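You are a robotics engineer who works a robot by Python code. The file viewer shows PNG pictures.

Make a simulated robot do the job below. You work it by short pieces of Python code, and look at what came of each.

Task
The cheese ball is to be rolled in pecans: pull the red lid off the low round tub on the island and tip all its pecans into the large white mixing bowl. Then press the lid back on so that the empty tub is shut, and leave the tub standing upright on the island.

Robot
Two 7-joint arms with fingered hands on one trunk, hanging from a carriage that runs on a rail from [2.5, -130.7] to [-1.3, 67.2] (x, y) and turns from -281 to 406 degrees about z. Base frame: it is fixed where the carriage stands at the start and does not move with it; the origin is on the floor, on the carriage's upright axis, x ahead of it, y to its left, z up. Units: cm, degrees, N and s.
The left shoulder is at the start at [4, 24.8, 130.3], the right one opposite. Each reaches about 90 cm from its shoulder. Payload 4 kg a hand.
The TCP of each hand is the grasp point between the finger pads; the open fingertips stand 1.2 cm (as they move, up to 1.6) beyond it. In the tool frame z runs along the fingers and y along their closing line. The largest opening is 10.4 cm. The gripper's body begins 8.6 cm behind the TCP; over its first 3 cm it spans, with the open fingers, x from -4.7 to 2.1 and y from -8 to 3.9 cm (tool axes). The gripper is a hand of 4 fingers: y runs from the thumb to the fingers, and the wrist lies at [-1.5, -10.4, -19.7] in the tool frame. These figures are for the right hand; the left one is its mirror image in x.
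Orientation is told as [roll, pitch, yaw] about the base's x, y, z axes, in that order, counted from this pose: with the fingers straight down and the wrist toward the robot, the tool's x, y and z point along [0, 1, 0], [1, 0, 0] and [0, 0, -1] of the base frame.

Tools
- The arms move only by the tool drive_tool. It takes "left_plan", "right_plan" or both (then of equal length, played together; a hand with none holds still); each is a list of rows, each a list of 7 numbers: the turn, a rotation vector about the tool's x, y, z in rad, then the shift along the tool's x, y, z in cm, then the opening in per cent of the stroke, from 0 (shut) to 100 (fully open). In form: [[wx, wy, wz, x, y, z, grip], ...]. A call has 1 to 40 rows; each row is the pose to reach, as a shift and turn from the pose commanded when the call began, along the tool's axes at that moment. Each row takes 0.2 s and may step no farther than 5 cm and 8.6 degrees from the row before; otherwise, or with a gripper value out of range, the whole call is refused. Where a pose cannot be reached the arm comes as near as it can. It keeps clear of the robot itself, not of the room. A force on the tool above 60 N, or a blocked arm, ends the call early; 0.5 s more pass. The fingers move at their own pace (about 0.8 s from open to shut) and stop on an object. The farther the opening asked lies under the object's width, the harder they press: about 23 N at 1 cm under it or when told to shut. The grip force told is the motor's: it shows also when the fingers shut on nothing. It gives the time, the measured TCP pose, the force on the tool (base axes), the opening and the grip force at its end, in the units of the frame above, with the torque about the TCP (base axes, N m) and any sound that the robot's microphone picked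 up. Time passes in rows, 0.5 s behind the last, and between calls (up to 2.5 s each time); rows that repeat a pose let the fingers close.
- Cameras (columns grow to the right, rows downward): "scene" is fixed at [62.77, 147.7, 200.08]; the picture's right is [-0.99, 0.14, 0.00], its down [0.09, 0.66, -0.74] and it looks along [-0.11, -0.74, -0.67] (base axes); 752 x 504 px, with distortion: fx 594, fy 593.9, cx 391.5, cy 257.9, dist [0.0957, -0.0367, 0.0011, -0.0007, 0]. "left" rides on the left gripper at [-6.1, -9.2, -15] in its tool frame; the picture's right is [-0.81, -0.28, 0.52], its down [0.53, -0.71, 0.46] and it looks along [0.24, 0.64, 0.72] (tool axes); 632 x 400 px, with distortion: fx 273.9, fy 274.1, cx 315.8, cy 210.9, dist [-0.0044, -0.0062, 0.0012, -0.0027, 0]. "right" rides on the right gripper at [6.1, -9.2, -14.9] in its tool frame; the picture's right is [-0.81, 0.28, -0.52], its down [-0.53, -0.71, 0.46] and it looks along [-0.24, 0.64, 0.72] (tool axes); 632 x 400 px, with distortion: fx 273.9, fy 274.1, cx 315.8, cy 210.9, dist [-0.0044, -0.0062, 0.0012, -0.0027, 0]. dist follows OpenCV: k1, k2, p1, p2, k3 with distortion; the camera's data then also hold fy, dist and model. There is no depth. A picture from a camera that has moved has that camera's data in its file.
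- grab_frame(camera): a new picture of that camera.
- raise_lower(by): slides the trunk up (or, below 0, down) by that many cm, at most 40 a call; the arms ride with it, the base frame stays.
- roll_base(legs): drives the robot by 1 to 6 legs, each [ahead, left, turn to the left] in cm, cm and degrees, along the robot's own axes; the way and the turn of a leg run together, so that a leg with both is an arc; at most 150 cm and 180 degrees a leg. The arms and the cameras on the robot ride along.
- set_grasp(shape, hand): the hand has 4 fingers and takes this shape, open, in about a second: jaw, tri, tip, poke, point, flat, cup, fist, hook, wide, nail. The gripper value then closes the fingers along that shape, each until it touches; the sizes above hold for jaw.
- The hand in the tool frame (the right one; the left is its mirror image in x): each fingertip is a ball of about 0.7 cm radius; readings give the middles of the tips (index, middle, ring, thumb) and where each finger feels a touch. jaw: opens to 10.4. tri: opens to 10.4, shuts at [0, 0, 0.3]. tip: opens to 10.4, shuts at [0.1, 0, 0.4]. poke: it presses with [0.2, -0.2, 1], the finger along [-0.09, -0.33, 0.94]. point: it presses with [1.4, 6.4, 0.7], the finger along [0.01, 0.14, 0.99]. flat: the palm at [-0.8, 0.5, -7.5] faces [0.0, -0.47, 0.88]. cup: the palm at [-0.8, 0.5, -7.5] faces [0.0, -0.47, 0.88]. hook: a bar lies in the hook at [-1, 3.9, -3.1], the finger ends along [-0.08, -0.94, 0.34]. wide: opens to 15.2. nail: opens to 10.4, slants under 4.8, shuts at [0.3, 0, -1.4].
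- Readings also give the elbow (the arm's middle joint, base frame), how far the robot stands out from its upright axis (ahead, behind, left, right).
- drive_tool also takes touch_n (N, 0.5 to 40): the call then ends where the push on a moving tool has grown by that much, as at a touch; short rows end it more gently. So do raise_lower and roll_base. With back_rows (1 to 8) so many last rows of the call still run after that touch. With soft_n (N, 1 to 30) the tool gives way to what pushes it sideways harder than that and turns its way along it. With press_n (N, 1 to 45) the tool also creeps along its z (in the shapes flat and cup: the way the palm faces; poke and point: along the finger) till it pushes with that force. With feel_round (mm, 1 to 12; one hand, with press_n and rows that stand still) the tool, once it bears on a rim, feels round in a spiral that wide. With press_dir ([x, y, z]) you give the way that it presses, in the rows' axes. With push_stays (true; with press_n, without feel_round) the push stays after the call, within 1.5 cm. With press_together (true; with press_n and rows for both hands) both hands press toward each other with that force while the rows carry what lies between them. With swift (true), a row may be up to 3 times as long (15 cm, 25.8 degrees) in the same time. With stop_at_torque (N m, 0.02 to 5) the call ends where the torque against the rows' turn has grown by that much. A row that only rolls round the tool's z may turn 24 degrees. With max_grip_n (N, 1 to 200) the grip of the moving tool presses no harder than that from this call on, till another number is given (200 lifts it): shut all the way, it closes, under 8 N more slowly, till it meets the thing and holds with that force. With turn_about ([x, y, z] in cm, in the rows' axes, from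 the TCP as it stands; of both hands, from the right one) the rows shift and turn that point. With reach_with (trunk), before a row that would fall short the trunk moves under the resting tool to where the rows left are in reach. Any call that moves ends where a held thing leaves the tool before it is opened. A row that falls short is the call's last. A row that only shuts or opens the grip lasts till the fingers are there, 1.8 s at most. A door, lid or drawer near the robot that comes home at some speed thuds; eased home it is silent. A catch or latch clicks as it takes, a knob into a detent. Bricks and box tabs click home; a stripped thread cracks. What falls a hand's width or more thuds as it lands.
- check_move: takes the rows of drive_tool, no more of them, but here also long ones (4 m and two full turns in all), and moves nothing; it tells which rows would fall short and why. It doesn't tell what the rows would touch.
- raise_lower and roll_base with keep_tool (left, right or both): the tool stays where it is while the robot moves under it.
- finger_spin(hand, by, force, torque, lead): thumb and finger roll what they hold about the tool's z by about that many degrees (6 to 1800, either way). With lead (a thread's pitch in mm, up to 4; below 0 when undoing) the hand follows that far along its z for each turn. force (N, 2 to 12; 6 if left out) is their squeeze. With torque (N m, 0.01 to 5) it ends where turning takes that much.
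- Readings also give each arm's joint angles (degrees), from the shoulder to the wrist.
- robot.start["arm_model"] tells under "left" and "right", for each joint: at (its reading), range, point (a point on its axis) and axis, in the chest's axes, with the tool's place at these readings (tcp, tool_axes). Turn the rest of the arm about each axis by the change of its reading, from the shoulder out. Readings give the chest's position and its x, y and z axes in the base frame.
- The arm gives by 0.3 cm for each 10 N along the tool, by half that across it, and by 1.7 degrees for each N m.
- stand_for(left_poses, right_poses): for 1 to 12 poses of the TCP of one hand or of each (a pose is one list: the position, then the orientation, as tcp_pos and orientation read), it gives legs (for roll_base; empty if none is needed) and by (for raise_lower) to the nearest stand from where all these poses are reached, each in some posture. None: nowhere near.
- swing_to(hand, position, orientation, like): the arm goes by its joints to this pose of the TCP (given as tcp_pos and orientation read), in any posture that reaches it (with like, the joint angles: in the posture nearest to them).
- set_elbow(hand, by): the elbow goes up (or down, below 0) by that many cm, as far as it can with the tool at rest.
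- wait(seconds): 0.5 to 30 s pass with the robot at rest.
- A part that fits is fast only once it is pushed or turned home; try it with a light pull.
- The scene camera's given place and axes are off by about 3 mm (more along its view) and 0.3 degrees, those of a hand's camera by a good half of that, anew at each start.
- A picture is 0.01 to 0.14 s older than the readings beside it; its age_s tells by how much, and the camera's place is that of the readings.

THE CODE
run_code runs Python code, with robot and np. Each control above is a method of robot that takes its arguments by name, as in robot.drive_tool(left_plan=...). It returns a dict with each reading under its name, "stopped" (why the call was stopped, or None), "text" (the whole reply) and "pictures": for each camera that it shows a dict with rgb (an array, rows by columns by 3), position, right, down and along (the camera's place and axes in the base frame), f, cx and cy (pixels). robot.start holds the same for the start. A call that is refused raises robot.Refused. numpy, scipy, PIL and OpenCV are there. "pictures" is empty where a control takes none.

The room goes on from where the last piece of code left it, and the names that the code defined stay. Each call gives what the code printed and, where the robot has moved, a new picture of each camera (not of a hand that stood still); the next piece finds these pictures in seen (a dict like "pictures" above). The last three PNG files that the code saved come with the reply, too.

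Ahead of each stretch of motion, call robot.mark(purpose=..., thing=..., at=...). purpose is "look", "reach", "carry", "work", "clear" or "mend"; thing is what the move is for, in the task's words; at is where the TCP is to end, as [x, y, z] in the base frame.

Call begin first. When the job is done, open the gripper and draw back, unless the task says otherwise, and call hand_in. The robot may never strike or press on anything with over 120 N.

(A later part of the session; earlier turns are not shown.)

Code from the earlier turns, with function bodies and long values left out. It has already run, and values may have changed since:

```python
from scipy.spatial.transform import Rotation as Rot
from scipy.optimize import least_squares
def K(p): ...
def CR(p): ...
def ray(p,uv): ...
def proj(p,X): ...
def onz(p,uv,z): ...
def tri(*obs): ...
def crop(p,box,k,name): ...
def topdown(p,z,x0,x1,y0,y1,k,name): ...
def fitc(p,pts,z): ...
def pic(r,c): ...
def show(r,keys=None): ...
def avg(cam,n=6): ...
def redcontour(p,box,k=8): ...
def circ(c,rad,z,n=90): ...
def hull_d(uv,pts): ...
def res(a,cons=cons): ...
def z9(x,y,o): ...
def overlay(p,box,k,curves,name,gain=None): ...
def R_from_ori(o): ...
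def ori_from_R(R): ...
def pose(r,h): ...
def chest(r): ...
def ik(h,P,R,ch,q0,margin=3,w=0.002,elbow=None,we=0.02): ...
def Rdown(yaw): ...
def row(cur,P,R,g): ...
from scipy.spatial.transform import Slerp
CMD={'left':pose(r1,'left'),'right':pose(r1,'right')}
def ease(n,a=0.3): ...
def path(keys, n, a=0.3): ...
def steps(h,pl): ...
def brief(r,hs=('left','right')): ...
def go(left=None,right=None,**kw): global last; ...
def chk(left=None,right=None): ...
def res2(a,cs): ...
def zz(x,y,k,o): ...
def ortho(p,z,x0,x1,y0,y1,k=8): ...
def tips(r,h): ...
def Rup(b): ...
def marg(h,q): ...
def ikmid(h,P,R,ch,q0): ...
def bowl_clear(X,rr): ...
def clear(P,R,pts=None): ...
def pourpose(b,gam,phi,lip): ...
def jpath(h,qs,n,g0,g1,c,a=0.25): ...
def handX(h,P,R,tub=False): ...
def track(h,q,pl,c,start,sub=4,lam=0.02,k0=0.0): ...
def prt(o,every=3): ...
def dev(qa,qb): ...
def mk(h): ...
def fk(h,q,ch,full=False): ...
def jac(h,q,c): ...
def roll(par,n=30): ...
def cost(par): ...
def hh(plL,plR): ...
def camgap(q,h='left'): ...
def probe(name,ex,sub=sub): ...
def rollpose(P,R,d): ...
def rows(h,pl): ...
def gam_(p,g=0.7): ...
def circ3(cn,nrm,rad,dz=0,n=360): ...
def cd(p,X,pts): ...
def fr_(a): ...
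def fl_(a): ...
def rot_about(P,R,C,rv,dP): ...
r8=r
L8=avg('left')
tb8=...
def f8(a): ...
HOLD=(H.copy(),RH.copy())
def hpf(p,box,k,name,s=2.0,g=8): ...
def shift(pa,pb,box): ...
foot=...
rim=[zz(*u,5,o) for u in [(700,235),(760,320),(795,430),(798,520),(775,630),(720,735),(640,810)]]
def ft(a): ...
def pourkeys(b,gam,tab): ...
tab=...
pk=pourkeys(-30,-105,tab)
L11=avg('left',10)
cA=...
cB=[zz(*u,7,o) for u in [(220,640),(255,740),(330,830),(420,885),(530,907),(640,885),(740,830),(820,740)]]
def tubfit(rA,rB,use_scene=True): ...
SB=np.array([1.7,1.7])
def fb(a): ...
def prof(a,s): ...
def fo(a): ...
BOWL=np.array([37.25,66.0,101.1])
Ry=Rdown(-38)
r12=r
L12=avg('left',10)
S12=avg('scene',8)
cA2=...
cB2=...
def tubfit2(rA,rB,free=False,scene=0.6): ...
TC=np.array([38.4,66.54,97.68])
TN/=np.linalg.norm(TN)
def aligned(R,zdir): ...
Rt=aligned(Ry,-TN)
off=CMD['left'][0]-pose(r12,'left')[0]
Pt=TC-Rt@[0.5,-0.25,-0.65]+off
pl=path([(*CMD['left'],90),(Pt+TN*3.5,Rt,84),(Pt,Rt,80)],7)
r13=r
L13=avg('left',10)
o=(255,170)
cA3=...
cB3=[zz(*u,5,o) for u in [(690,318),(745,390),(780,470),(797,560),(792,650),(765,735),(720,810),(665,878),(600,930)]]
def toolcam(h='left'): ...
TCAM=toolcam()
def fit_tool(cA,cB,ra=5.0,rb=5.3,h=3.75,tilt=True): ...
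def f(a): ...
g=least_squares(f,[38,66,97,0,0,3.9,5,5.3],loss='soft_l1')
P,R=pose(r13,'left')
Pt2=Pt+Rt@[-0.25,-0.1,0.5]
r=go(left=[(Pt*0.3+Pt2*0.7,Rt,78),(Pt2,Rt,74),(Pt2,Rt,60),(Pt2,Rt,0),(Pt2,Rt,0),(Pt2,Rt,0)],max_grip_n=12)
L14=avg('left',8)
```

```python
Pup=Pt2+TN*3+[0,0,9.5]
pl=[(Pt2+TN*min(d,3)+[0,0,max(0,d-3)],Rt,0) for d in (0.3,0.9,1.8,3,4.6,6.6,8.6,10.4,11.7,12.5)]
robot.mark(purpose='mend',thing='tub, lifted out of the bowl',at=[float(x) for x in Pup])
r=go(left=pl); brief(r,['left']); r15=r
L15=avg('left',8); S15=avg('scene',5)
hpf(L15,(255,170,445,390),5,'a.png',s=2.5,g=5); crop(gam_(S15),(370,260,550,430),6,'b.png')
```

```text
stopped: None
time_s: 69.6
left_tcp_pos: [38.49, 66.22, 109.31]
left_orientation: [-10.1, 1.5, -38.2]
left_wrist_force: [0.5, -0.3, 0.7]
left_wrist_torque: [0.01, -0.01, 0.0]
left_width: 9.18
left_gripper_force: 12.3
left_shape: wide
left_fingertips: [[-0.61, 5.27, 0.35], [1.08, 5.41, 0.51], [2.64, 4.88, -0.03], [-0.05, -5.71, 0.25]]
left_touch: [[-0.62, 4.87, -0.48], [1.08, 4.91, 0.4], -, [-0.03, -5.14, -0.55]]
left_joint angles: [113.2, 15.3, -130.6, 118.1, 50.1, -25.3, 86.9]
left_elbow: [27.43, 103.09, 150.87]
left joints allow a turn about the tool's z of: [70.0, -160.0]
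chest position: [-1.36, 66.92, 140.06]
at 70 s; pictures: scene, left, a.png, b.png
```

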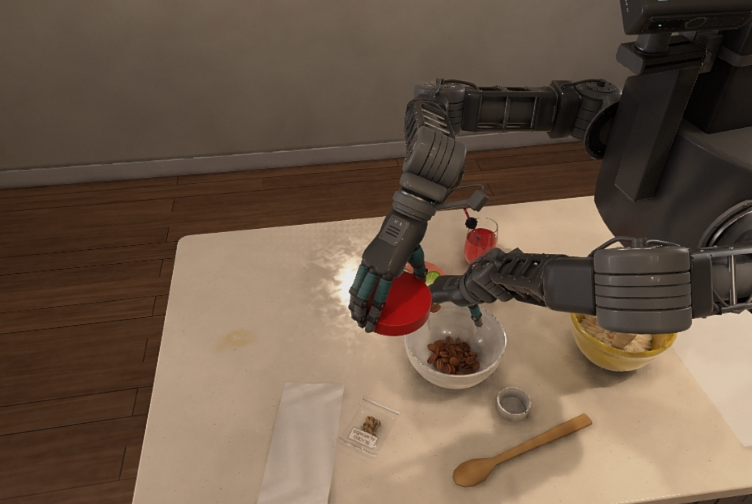

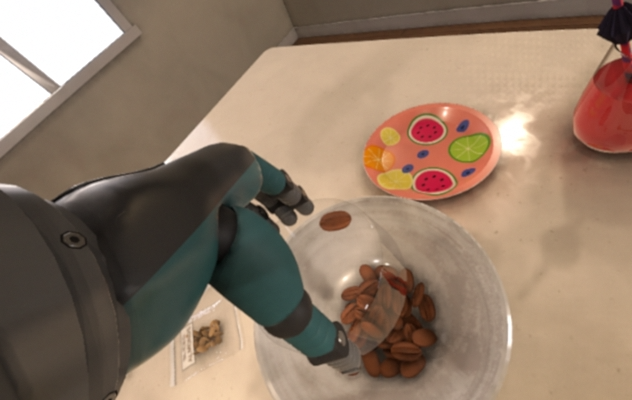

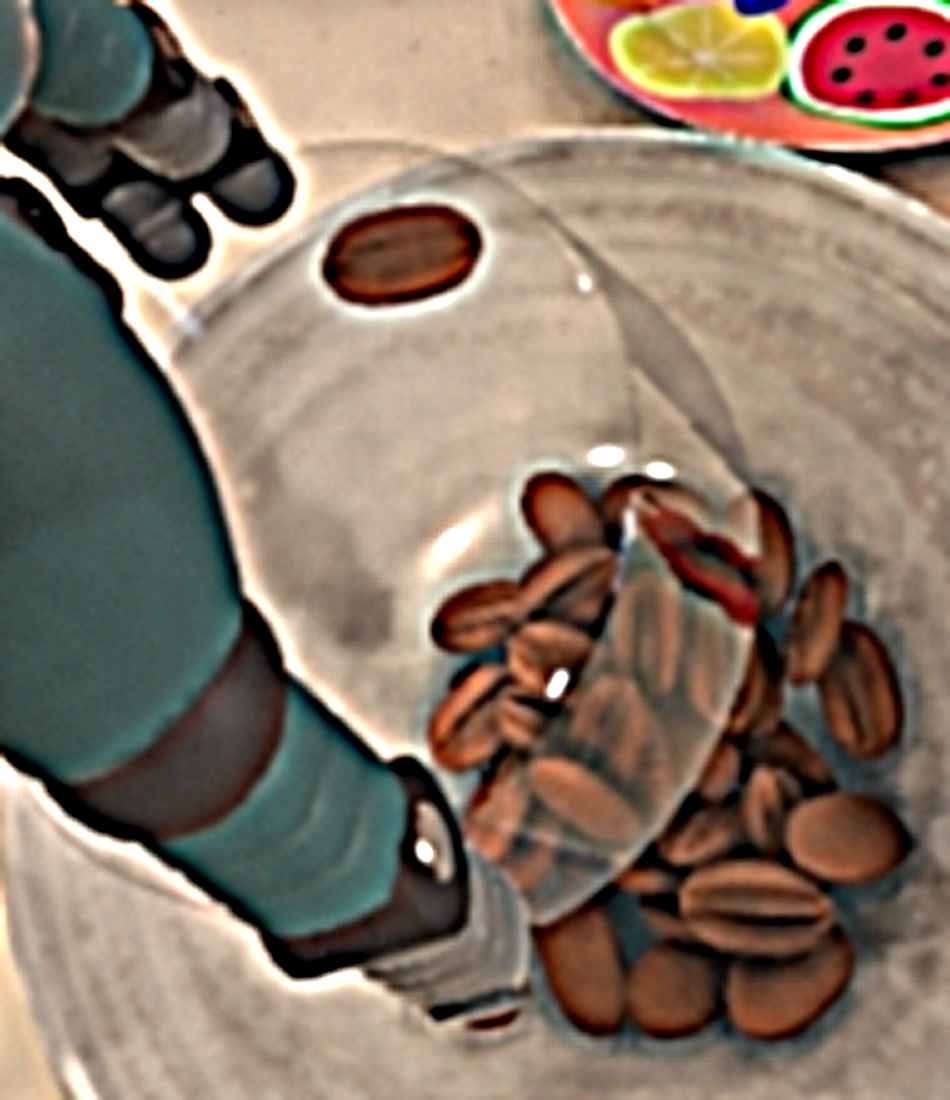

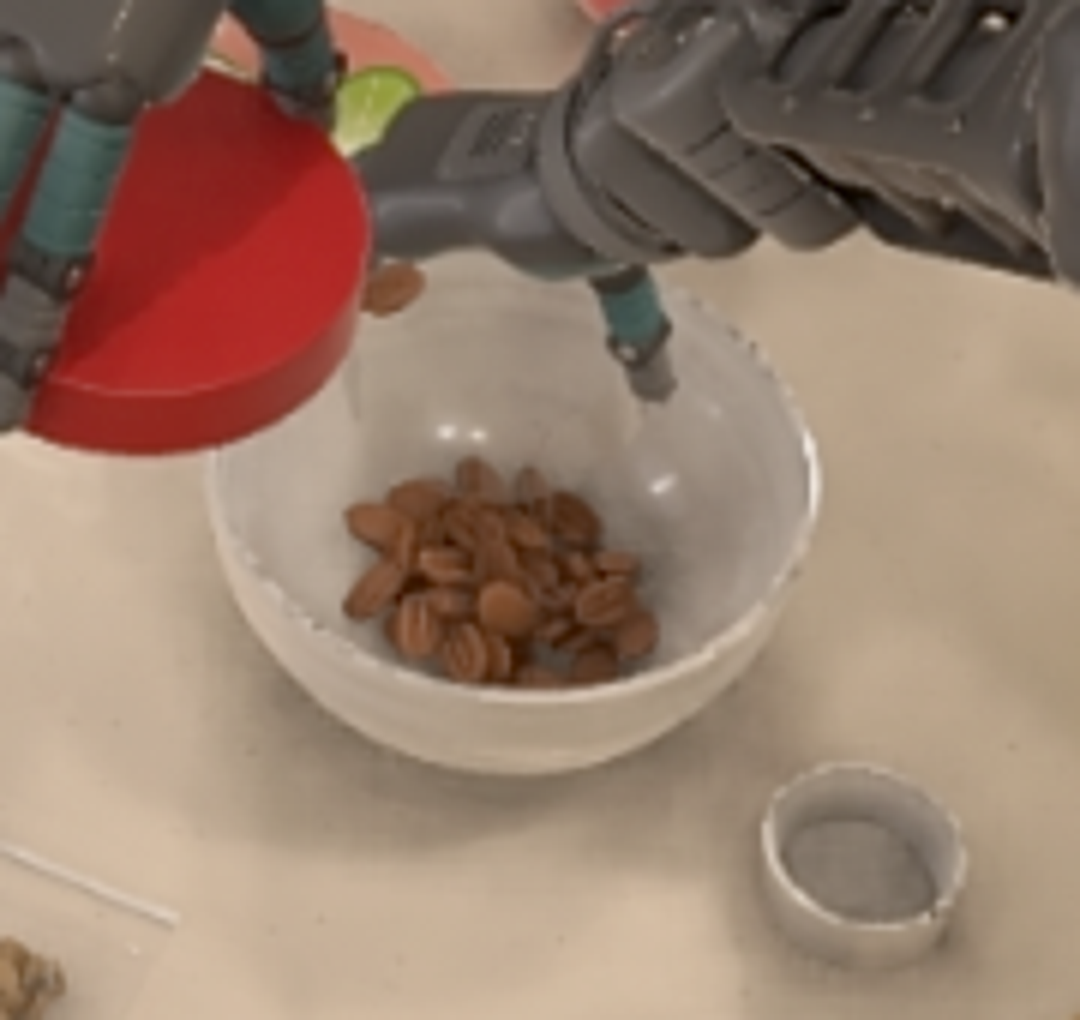

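```python
X,e=tri((L15,zz(402,256,5,(255,170))),(S15,np.array(zz(391,288,6,(370,260)))+SB)); print(X,e)
P,R=pose(r15,'left'); xt=R.T@(X-P); print('tool',xt)
o=(255,170)
cA5=[zz(*u,5,o) for u in [(310,150),(380,142),(460,160),(530,205),(590,275),(625,350),(640,440),(632,530),(605,625),(560,710),(500,785)]]
cB5=[zz(*u,5,o) for u in [(650,305),(705,375),(745,460),(760,550),(755,635),(728,730),(685,800),(625,868),(550,922)]]
ft_=fit_tool(cA5,cB5,5.02,5.37,3.73); print(ft_); print('pecan from foot centre',xt-ft_[0],np.linalg.norm((xt-ft_[0])[:2]))
crop(gam_(L15),(300,190,375,250),14,'a.png'); crop(gam_(S15),(415,290,490,345),14,'b.png')
for u in [(325,268),(480,240),(410,205),(395,305)]:
    o_,d=ray(L15,zz(*u,5,(255,170))); t=np.linalg.norm(X-o_); print(R.T@(o_+d*t-P)-ft_[0])
```

```text
[ 40.89  62.1  106.74] [np.float64(0.12), np.float64(0.12)]
tool [-1.3   4.5   2.72]
(array([ 0.55, -0.1 , -0.49]), array([ 0.45, -0.1 ]), np.float64(0.43))
pecan from foot centre [-1.85  4.6   3.21] 4.956498410389308
[-0.75  4.92  2.62]
[-3.1   4.45  3.61]
[-2.45  5.26  2.84]
[-1.38  4.12  3.43]
at 70 s; pictures: a.png, b.png
```

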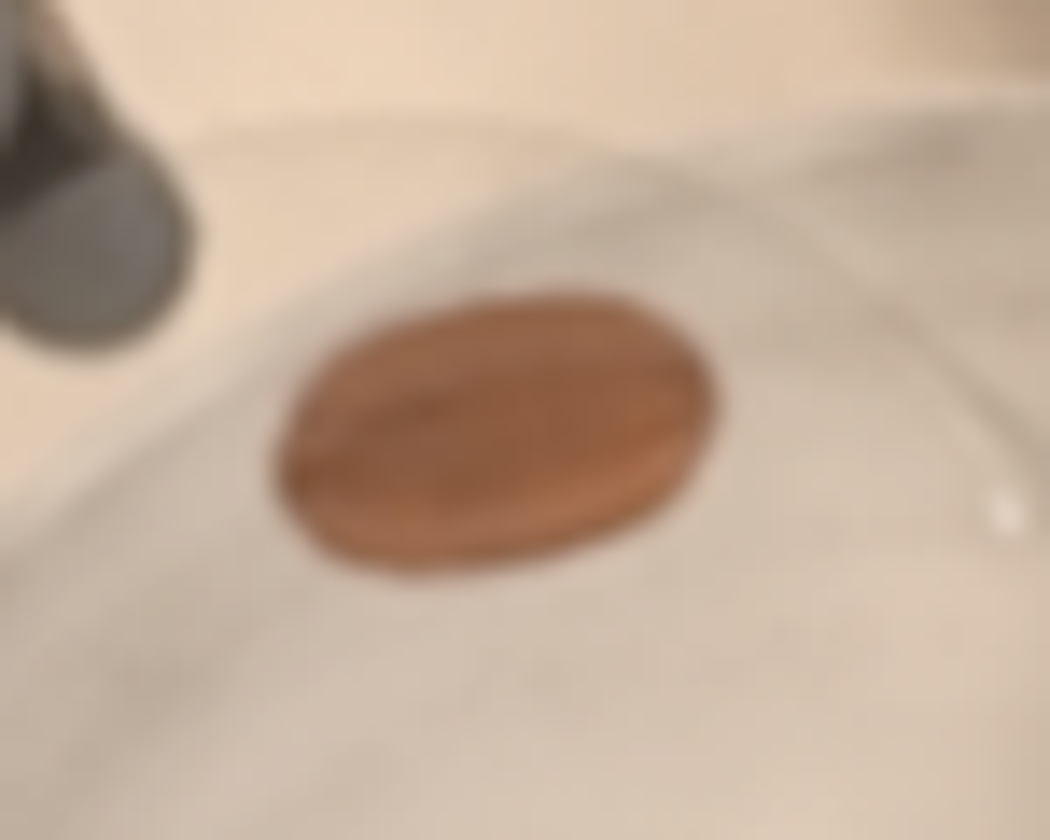

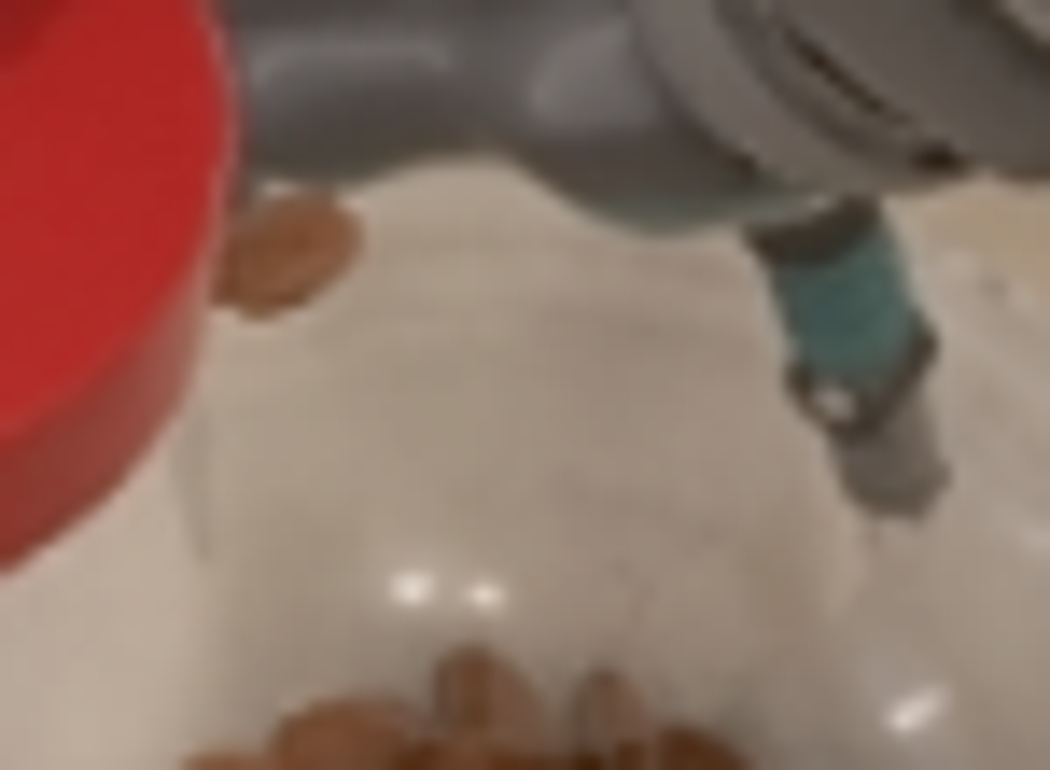

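```python
ob=[(L11,zz(730,305,7,(215,245))),(L12,zz(616,341,5,(250,180))),(L13,zz(428,268,5,(255,170)))]
Cf=np.array([38.39,66.57,97.49]); nf=np.array([0.1194,0.131,1]); nf/=np.linalg.norm(nf)
def rel(X): v=X-Cf; h=-v@nf; return round(h,2),round(np.linalg.norm(v+h*nf),2)
for sel in ([0,1],[0,2],[1,2],[0,1,2]):
    X,e=tri(*[ob[i] for i in sel]); print(sel,X,e,'depth from foot, radius',rel(X))
for p,u in ob:
    o_,d=ray(p,u); t0=np.linalg.norm(X-o_); print([rel(o_+d*(t0+s)) for s in (-1,-.5,0,.5,1)])
print(proj(S12,X)-SB)
a=ft_[0]
overlay(dict(TCAM,rgb=gam_(L15)['rgb']),(280,185,400,275),9,[circ3(a,[0,0,1],5.02,0,200),circ3(a,[0,0,1],5.37,3.73,200)],'a.png')
```

```text
[0, 1] [40.91 61.49 93.18] [np.float64(0.13), np.float64(0.13)] depth from foot, radius (np.float64(4.61), np.float64(5.43))
[0, 2] [40.8 61.6 93.4] [np.float64(0.09), np.float64(0.09)] depth from foot, radius (np.float64(4.38), np.float64(5.29))
[1, 2] [41.09 61.36 93.  ] [np.float64(0.02), np.float64(0.02)] depth from foot, radius (np.float64(4.78), np.float64(5.64))
[0, 1, 2] [40.89 61.5  93.26] [np.float64(0.15), np.float64(0.1), np.float64(0.05)] depth from foot, radius (np.float64(4.53), np.float64(5.42))
[(np.float64(3.69), np.float64(4.88)), (np.float64(4.14), np.float64(5.08)), (np.float64(4.59), np.float64(5.29)), (np.float64(5.04), np.float64(5.5)), (np.float64(5.49), np.float64(5.7))]
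[(np.float64(3.66), np.float64(5.17)), (np.float64(4.08), np.float64(5.34)), (np.float64(4.49), np.float64(5.52)), (np.float64(4.9), np.float64(5.71)), (np.float64(5.31), np.float64(5.9))]
[(np.float64(3.71), np.float64(4.99)), (np.float64(4.11), np.float64(5.23)), (np.float64(4.51), np.float64(5.46)), (np.float64(4.91), np.float64(5.71)), (np.float64(5.3), np.float64(5.96))]
[[431.07 345.58]]
at 70 s; pictures: a.png
```

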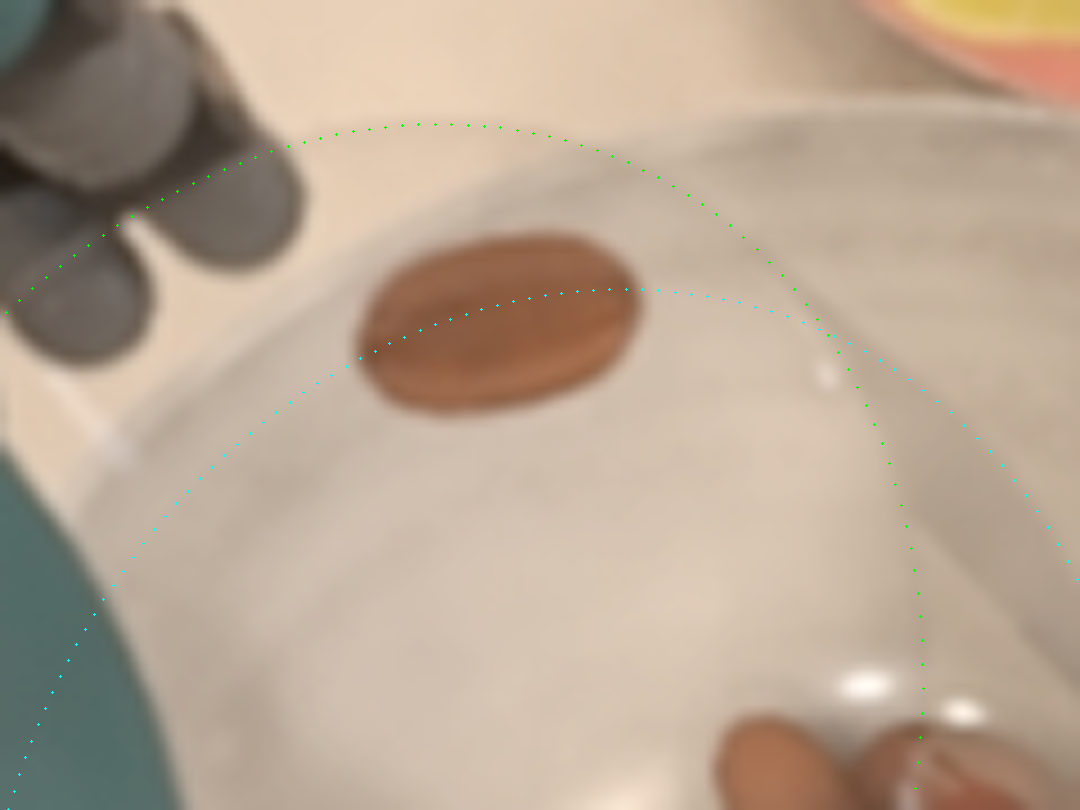

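```python
FT=np.array([0.55,-0.1,-0.5]); ut=np.array([-0.37,0.93,0]); ut/=np.linalg.norm(ut)
rimpt=FT+5.37*ut+[0,0,3.75]
ub=Rt@ut; ub[2]=0; ub/=np.linalg.norm(ub); print(ub)
def at_r(rad,z): return np.r_[BOWL[:2],z]+rad*ub-Rt@rimpt
Pa=at_r(8.6,99.3)
pl=path([(*CMD['left'],0),(at_r(8.0,102),Rt,0),(Pa,Rt,0)],6)
robot.mark(purpose='mend',thing='last pecan, stuck on the rim of the tub',at=[float(x) for x in at_r(10.3,99.3)])
r=go(left=pl+[(at_r(x,99.3),Rt,0) for x in np.arange(8.85,10.7,0.22)],touch_n=2.5); brief(r,['left']); r16=r
P,R=pose(r,'left'); print('rim point radius',np.linalg.norm((P+R@rimpt-BOWL)[:2]),(P+R@rimpt)[2])
L16=avg('left',4); S16=avg('scene',4)
crop(gam_(L16),(255,150,465,390),4,'a.png'); crop(gam_(S16),(370,260,550,430),6,'b.png')
```

```text
[ 0.51 -0.86  0.  ]
stopped: stopped in row 15 (left hand): the force on the tool changed by as much as was asked; the commanded pose now lies on the row's line, as far along as the tool got
time_s: 75.0
left_tcp_pos: [39.93, 61.72, 102.26]
left_orientation: [-10.2, 1.4, -38.2]
left_wrist_force: [-0.2, -1.3, 0.4]
left_wrist_torque: [-0.13, -0.07, 0.01]
left_width: 9.19
left_gripper_force: 11.8
left_shape: wide
left_fingertips: [[-0.61, 5.27, 0.35], [1.08, 5.41, 0.51], [2.64, 4.88, -0.03], [-0.05, -5.71, 0.25]]
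left_touch: [[-0.58, 5.1, -0.12], [1.13, 4.95, 0.42], -, [-0.14, -5.16, -0.6]]
left_joint angles: [90.9, 12.8, -121.5, 105.5, 44.6, -33.5, 77.6]
left_elbow: [29.58, 101.53, 139.58]
left joints allow a turn about the tool's z of: [30.0, -140.0]
chest position: [-1.28, 66.83, 140.87]
stopped in row 15 (left hand): the force on the tool changed by as much as was asked; the commanded pose now lies on the row's line, as far along as the tool got
rim point radius 10.257382885575117 99.19691620657147
at 75 s; pictures: scene, left, a.png, b.png
```

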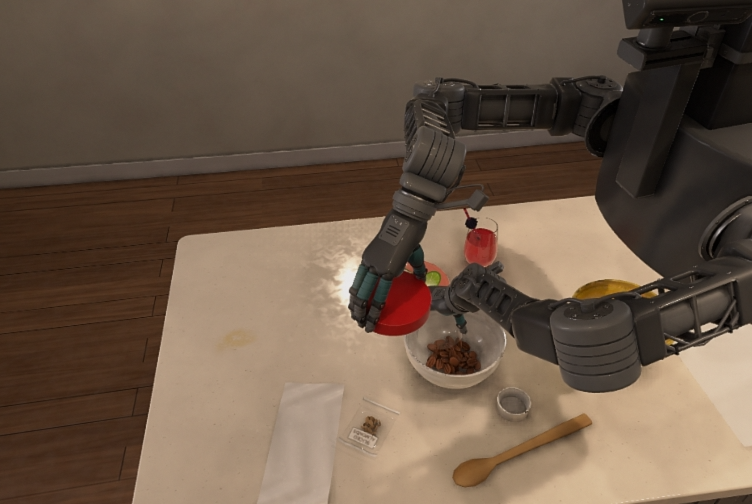

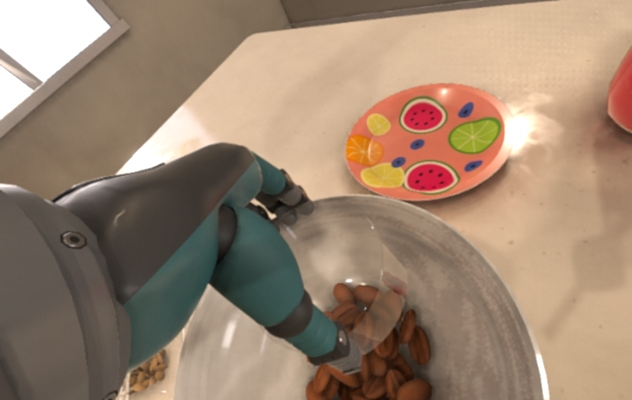

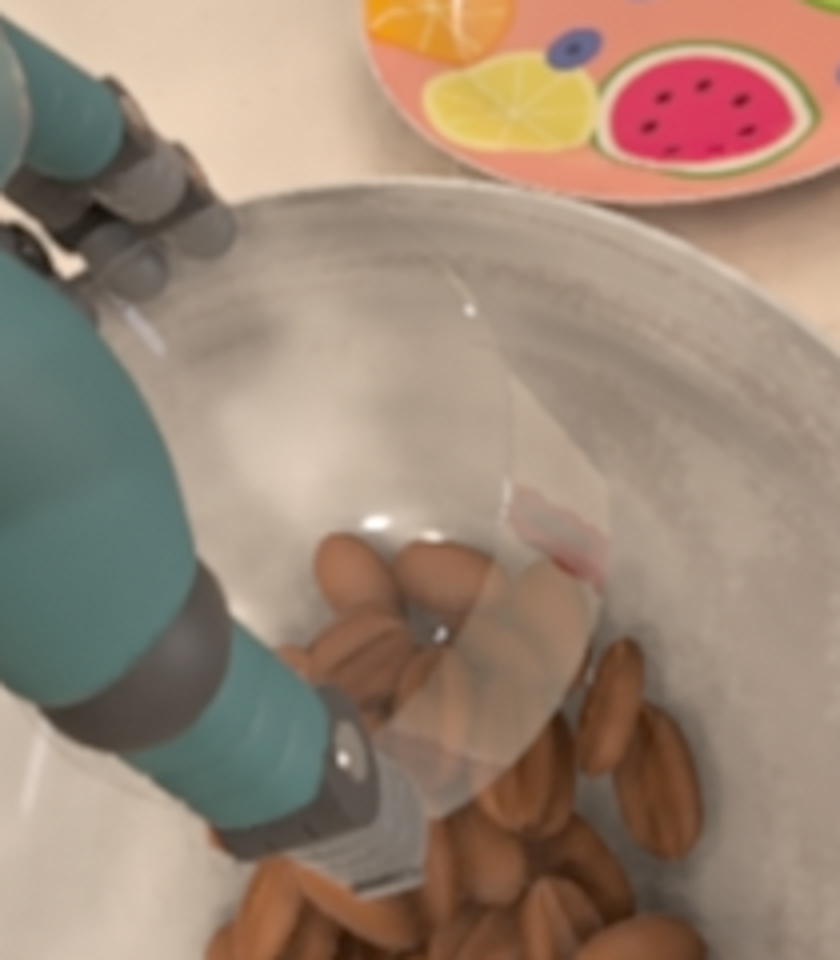

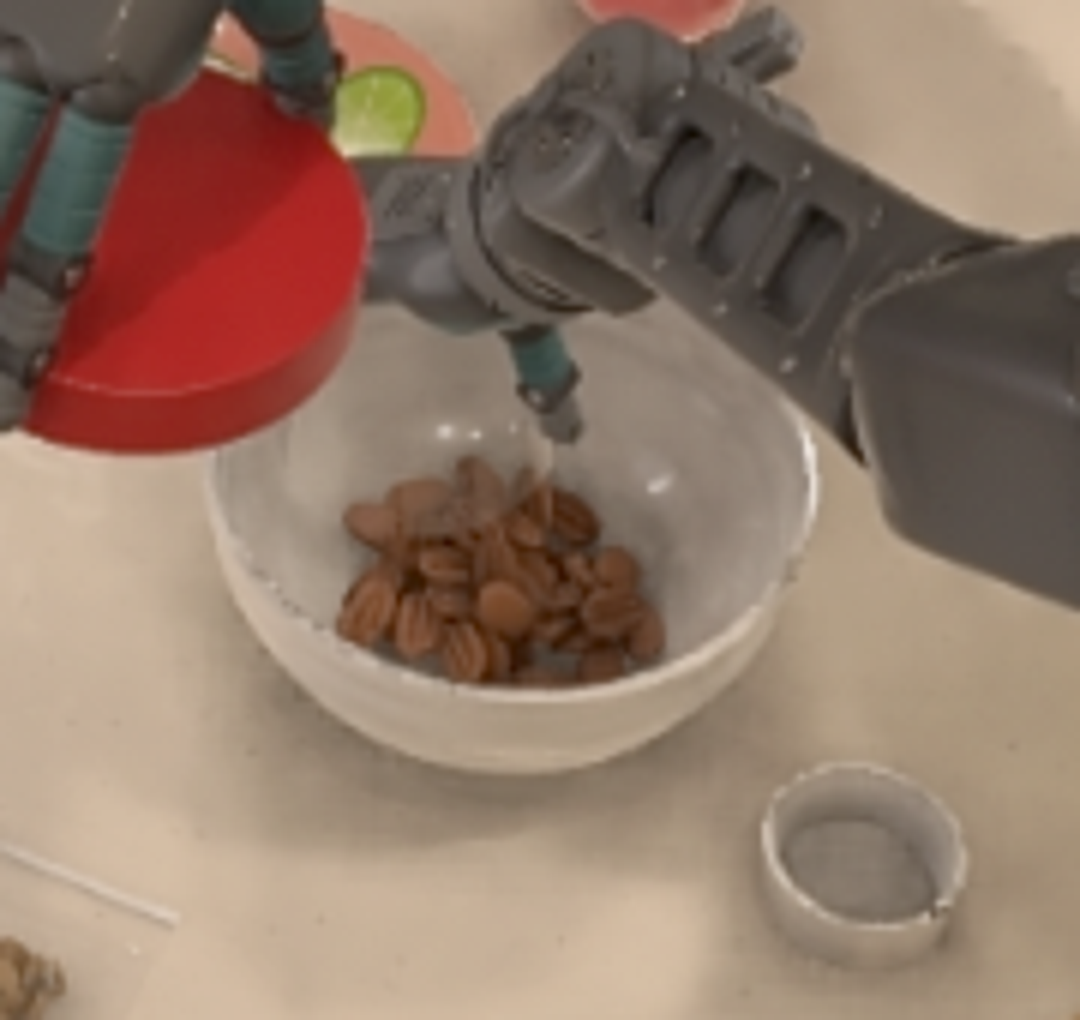

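```python
L16=avg('left',8); hpf(L16,(255,170,445,390),5,'a.png',s=2.5,g=7)
c=chest(r16); qL=np.array(r16['left_joint angles'])
H,RH=HOLD
def blend(Ra,Rb,t): return Slerp([0,1],Rot.from_matrix([Ra,Rb]))(t).as_matrix()
Pl=Pup+[0,0,-1]
for nm,Rk in (('A',[blend(Rt,pk(125)[1],0.9),pk(80)[1],pk(40)[1]]),('B',[blend(Rt,pk(80)[1],0.45),pk(80)[1],blend(pk(80)[1],RH,0.5)])):
    keys=[(*CMD['left'],0),(CMD['left'][0]-ub*1.5+[0,0,1.5],Rt,0),(np.array([38.8,65.5,108]),blend(Rt,Rk[0],0.12),0),(np.array([39.5,69,113.5]),Rk[0],0),(np.array([42.5,75,117.5]),Rk[1],0),(np.array([47.5,81,121.5]),Rk[2],0),(H,RH,0)]
    plF=path(keys,34,a=0.15); o=track('left',qL,plF,c,CMD['left'],k0=0.002); print(nm,steps('left',plF))
    for i in list(range(0,34,3)):
        q=o[i][0]; p,T,pts,_=fk('left',q,c,True)
        A,ra=handX('left',plF[i][0],plF[i][1],True); A=np.r_[A,np.linspace(pts[3],pts[5],6)]; ra=np.r_[ra,[7,5,5,5,5,6]]
        B,rb=handX('right',*CMD['right']); B=np.r_[B,circ(CMD['right'][0],5.9,CMD['right'][0][2]-1.3,16)]; rb=np.r_[rb,np.zeros(16)]
        print(i+1,round(np.degrees(np.arccos(T[2,2]))),plF[i][0].round(1),q.round(0),'elb',pts[3].round(0),'clr',np.round(clear(p,T,pts),1),'hands',round((np.linalg.norm(A[:,None]-B[None],axis=2)-ra[:,None]-rb[None]).min(),1),'smin',np.linalg.svd(jac('left',q,c))[1][-1].round(3))
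    if nm=='A': plA=plF
    else: plB=plF
```

```text
A (np.float64(2.55), np.float64(6.32))
1 170 [ 39.6  62.2 102.8] [  91.   14. -121.  107.   45.  -34.   78.] elb [ 30. 102. 140.] clr [-0.   7.4] hands 10.0 smin 0.081
4 164 [ 38.8  65.6 108.2] [  97.   24. -119.  116.   51.  -33.   77.] elb [ 27. 107. 143.] clr [ 4.5 12.3] hands 9.6 smin 0.076
7 150 [ 39.   67.3 111.1] [  94.   35. -115.  119.   54.  -29.   84.] elb [ 24. 112. 141.] clr [ 6.  14.1] hands 8.1 smin 0.067
10 135 [ 39.3  68.4 112.9] [  87.   43. -110.  121.   54.  -25.   94.] elb [ 21. 116. 138.] clr [ 7.  15.1] hands 8.2 smin 0.06
13 118 [ 39.9  70.2 114.5] [  88.   48. -115.  119.   68.   -7.   90.] elb [ 19. 118. 139.] clr [ 8.1 16.5] hands 9.4 smin 0.027
16 99 [ 41.   72.5 116. ] [ 101.   41. -139.  112.   66.   27.  108.] elb [ 21. 115. 144.] clr [ 9.1 18.2] hands 9.1 smin 0.074
19 80 [ 42.5  75.  117.5] [  94.   41. -139.  104.   62.   46.  121.] elb [ 21. 115. 140.] clr [10.2 18.1] hands 10.9 smin 0.11
22 61 [ 44.6  78.  119.4] [  86.   39. -134.   94.   63.   63.  132.] elb [ 22. 115. 137.] clr [12.4 13.8] hands 8.9 smin 0.123
25 42 [ 47.2  80.8 121.3] [  77.   36. -128.   85.   67.   76.  143.] elb [ 22. 113. 133.] clr [13.6 10.4] hands 5.7 smin 0.121
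28 24 [ 50.   82.9 122.9] [  69.   32. -119.   80.   75.   84.  147.] elb [ 22. 111. 129.] clr [11.1  8. ] hands 5.2 smin 0.119
31 7 [ 52.7  84.4 124.2] [  62.   27. -110.   76.   84.   89.  149.] elb [ 23. 108. 126.] clr [6.7 7.5] hands 5.1 smin 0.116
34 0 [ 54.   85.  124.6] [  60.   25. -105.   74.   88.   91.  151.] elb [ 23. 107. 125.] clr [4.8 7.8] hands 4.9 smin 0.114
B (np.float64(2.51), np.float64(6.12))
1 170 [ 39.6  62.2 102.8] [  91.   14. -121.  107.   45.  -34.   78.] elb [ 30. 102. 140.] clr [-0.1  7.4] hands 10.0 smin 0.081
4 165 [ 38.8  65.6 108.1] [  98.   23. -120.  115.   52.  -31.   74.] elb [ 27. 107. 144.] clr [ 4.4 12.2] hands 9.3 smin 0.072
7 147 [ 39.   67.5 111.4] [ 101.   32. -124.  116.   71.  -15.   66.] elb [ 25. 111. 145.] clr [ 6.2 14.2] hands 6.2 smin 0.036
10 130 [ 39.5  68.9 113.4] [  87.   43. -112.  113.  110.  -15.   30.] elb [ 21. 116. 138.] clr [ 7.4 15.4] hands 6.1 smin 0.044
13 113 [ 40.2  70.8 115. ] [ 65.  50. -91. 110. 130. -22.  12.] elb [ 16. 118. 131.] clr [ 8.5 16.9] hands 8.7 smin 0.07
16 95 [ 41.3  72.9 116.2] [ 48.  51. -75. 106. 147. -27.   3.] elb [ 12. 118. 126.] clr [ 9.3 18.6] hands 9.1 smin 0.094
19 79 [ 42.6  75.2 117.6] [ 35.  49. -63. 103. 160. -31.  -0.] elb [  9. 117. 122.] clr [10.4 17.8] hands 11.2 smin 0.119
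22 61 [ 44.6  78.  119.4] [ 20.  39. -46.  95. 164. -42.  -1.] elb [  7. 112. 117.] clr [12.5 13.4] hands 8.8 smin 0.125
25 43 [ 47.2  80.7 121.3] [ 13.  26. -32.  88. 164. -51.   4.] elb [  6. 106. 112.] clr [13.3 10. ] hands 5.8 smin 0.119
28 24 [ 49.9  82.8 122.8] [ 10.  11. -22.  81. 164. -56.   9.] elb [  6.  98. 110.] clr [10.3  7.9] hands 5.3 smin 0.113
31 8 [ 52.7  84.4 124.1] [ 10.  -3. -13.  76. 164. -57.  13.] elb [  8.  91. 110.] clr [6.4 7.5] hands 5.1 smin 0.107
34 0 [ 54.   85.  124.7] [ 11.  -9.  -9.  74. 164. -57.  15.] elb [  9.  88. 110.] clr [4.8 7.8] hands 4.9 smin 0.104
at 75 s; pictures: a.png
```

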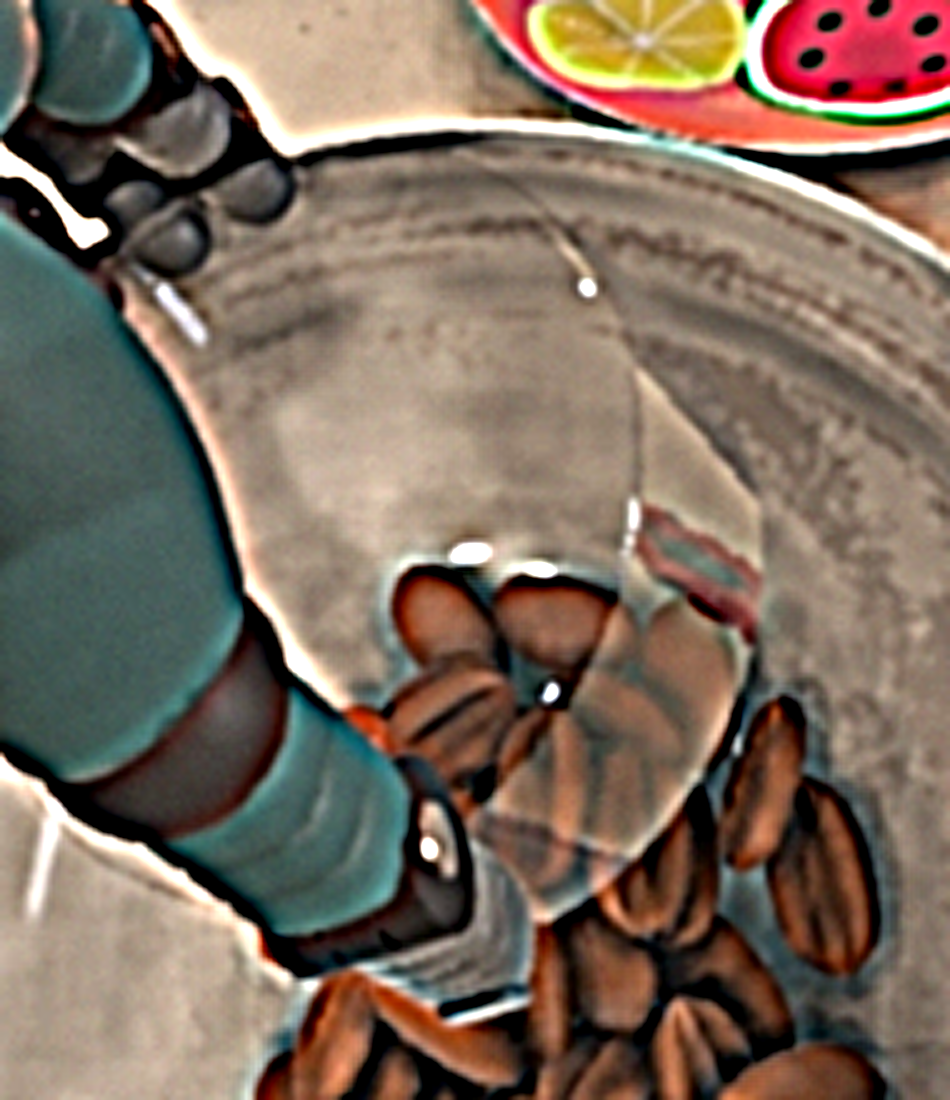

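```python
def mkflip(R1_,R2_,R3_,n=32):
    keys=[(*CMD['left'],0),(CMD['left'][0]-ub*1.5+[0,0,1.5],Rt,0),(np.array([38.6,65.5,107.3]),blend(Rt,R1_,0.2),0),(np.array([38.8,68,111]),R1_,0),(np.array([41,73.5,114.5]),R2_,0),(np.array([46.5,80,120.5]),R3_,0),(H,RH,0)]
    return path(keys,n,a=0.15)
best=None
for b,gam,ph in ((-30,-105,140),(-25,-105,135),(-25,-115,135),(-20,-110,135),(-30,-115,140)):
    f_=pourkeys(b,gam,tab); plF=mkflip(f_(ph)[1],f_(90)[1],f_(42)[1])
    outs=[track('left',qL,plF,c,CMD['left'],k0=k0,lam=lam) for k0,lam in ((0,0.005),(0.002,0.02),(0.01,0.04))]
    sm=min(np.linalg.svd(jac('left',x[0],c))[1][-1] for x in outs[1])
    print(b,gam,ph,steps('left',plF),round(sm,3),[o[-1][0].round(0) for o in outs[::2]],min(clear(k[0],k[1])[0] for k in plF[3:]).round(1))
    if best is None or sm>best[0]: best=(sm,plF)
plF=best[1]; _=chk(left=plF)
```

```text
-30 -105 140 (np.float64(2.33), np.float64(6.86)) 0.038 [array([  58.,   25., -102.,   74.,   86.,   89.,  151.]), array([ 49.,  26., -88.,  74.,  75.,  82., 152.])] 4.3
-25 -105 135 (np.float64(2.27), np.float64(6.63)) 0.043 [array([ 55.,  26., -98.,  74.,  83.,  87., 151.]), array([ 48.,  26., -87.,  74.,  74.,  81., 152.])] 4.3
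-25 -115 135 (np.float64(2.66), np.float64(6.27)) 0.033 [array([  65.,   23., -113.,   74.,   94.,   95.,  151.]), array([ 11., -12.,  -6.,  74., 159., -58.,  18.])] 4.4
-20 -110 135 (np.float64(2.55), np.float64(6.31)) 0.043 [array([  60.,   25., -105.,   74.,   88.,   91.,  151.]), array([ 48.,  26., -87.,  74.,  74.,  81., 152.])] 4.4
-30 -115 140 (np.float64(2.71), np.float64(6.42)) 0.033 [array([  66.,   23., -115.,   74.,   96.,   96.,  151.]), array([ 11., -12.,  -6.,  74., 159., -58.,  18.])] 4.5
L steps (np.float64(2.27), np.float64(6.63))
every row is in reach
left fingertips at the last pose, as now bent (base frame): [[59.1, 84.3, 125.1], [58.8, 82.6, 125.1], [57.9, 81.2, 124.7], [48.3, 86.5, 124.9]]
at 75 s; pictures: scene
```

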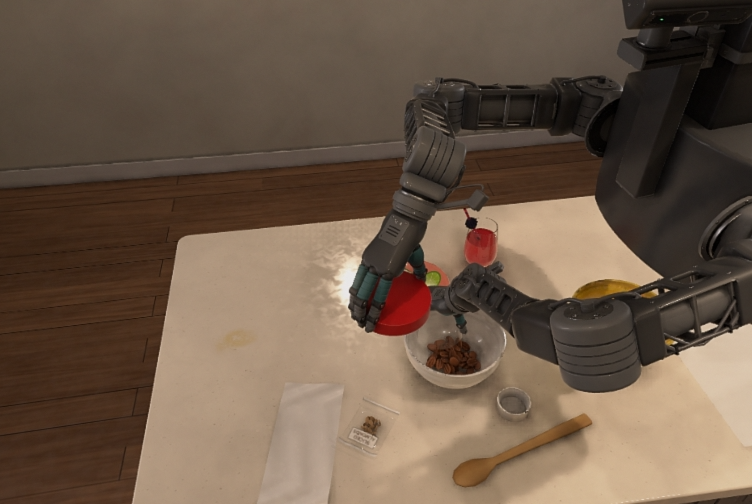

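```python
CMD['left']=(CMD['left'][0],Rt)
robot.mark(purpose='carry',thing='empty tub, upright under its red lid',at=[float(x) for x in H])
r=go(left=plF); brief(r); r17=r
L17=avg('left',10); R17=avg('right',6); S17=avg('scene',6)
hpf(L17,(255,170,465,400),5,'a.png',s=2.5,g=6); hpf(R17,(175,200,335,400),5,'b.png',s=2.5,g=4); crop(gam_(S17),(335,270,515,400),6,'c.png')
```

```text
stopped: None
time_s: 82.1
left_tcp_pos: [53.96, 85.18, 124.51]
left_orientation: [-180.0, 0.3, -14.8]
left_wrist_force: [0.4, -0.2, 0.0]
left_wrist_torque: [-0.01, 0.0, -0.02]
left_width: 9.2
left_gripper_force: 12.3
left_shape: wide
left_fingertips: [[-0.61, 5.27, 0.35], [1.08, 5.41, 0.51], [2.64, 4.88, -0.03], [0.15, -5.62, 0.18]]
left_touch: [[-0.63, 4.73, -0.26], [0.98, 4.91, 0.4], [2.45, 4.33, 0.08], [-0.01, -4.96, -0.54]]
left_joint angles: [54.7, 25.8, -97.1, 74.1, 82.0, 86.5, 150.9]
left_elbow: [21.43, 107.14, 122.76]
right_tcp_pos: [53.14, 85.44, 134.08]
right_orientation: [1.4, -1.0, 41.9]
right_wrist_force: [-0.7, 0.0, -0.2]
right_wrist_torque: [-0.03, -0.02, 0.0]
right_width: 10.81
right_gripper_force: 23.2
right_shape: wide
right_fingertips: [[0.66, 6.41, -0.04], [-1.1, 6.21, 0.29], [-2.72, 5.94, 0.16], [-0.12, -6.44, -0.03]]
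right_touch: [[0.6, 5.79, -0.79], [-1.16, 5.73, 0.31], [-2.66, 5.53, -0.09], [-0.1, -5.69, -0.98]]
right_joint angles: [93.5, 13.1, -74.9, 85.4, -111.0, 75.8, -139.6]
right_elbow: [39.0, 43.51, 143.94]
left joints allow a turn about the tool's z of: [90.0, -20.0]
chest position: [-1.38, 66.89, 140.94]
at 82 s; pictures: scene, left, a.png, b.png, c.png
```

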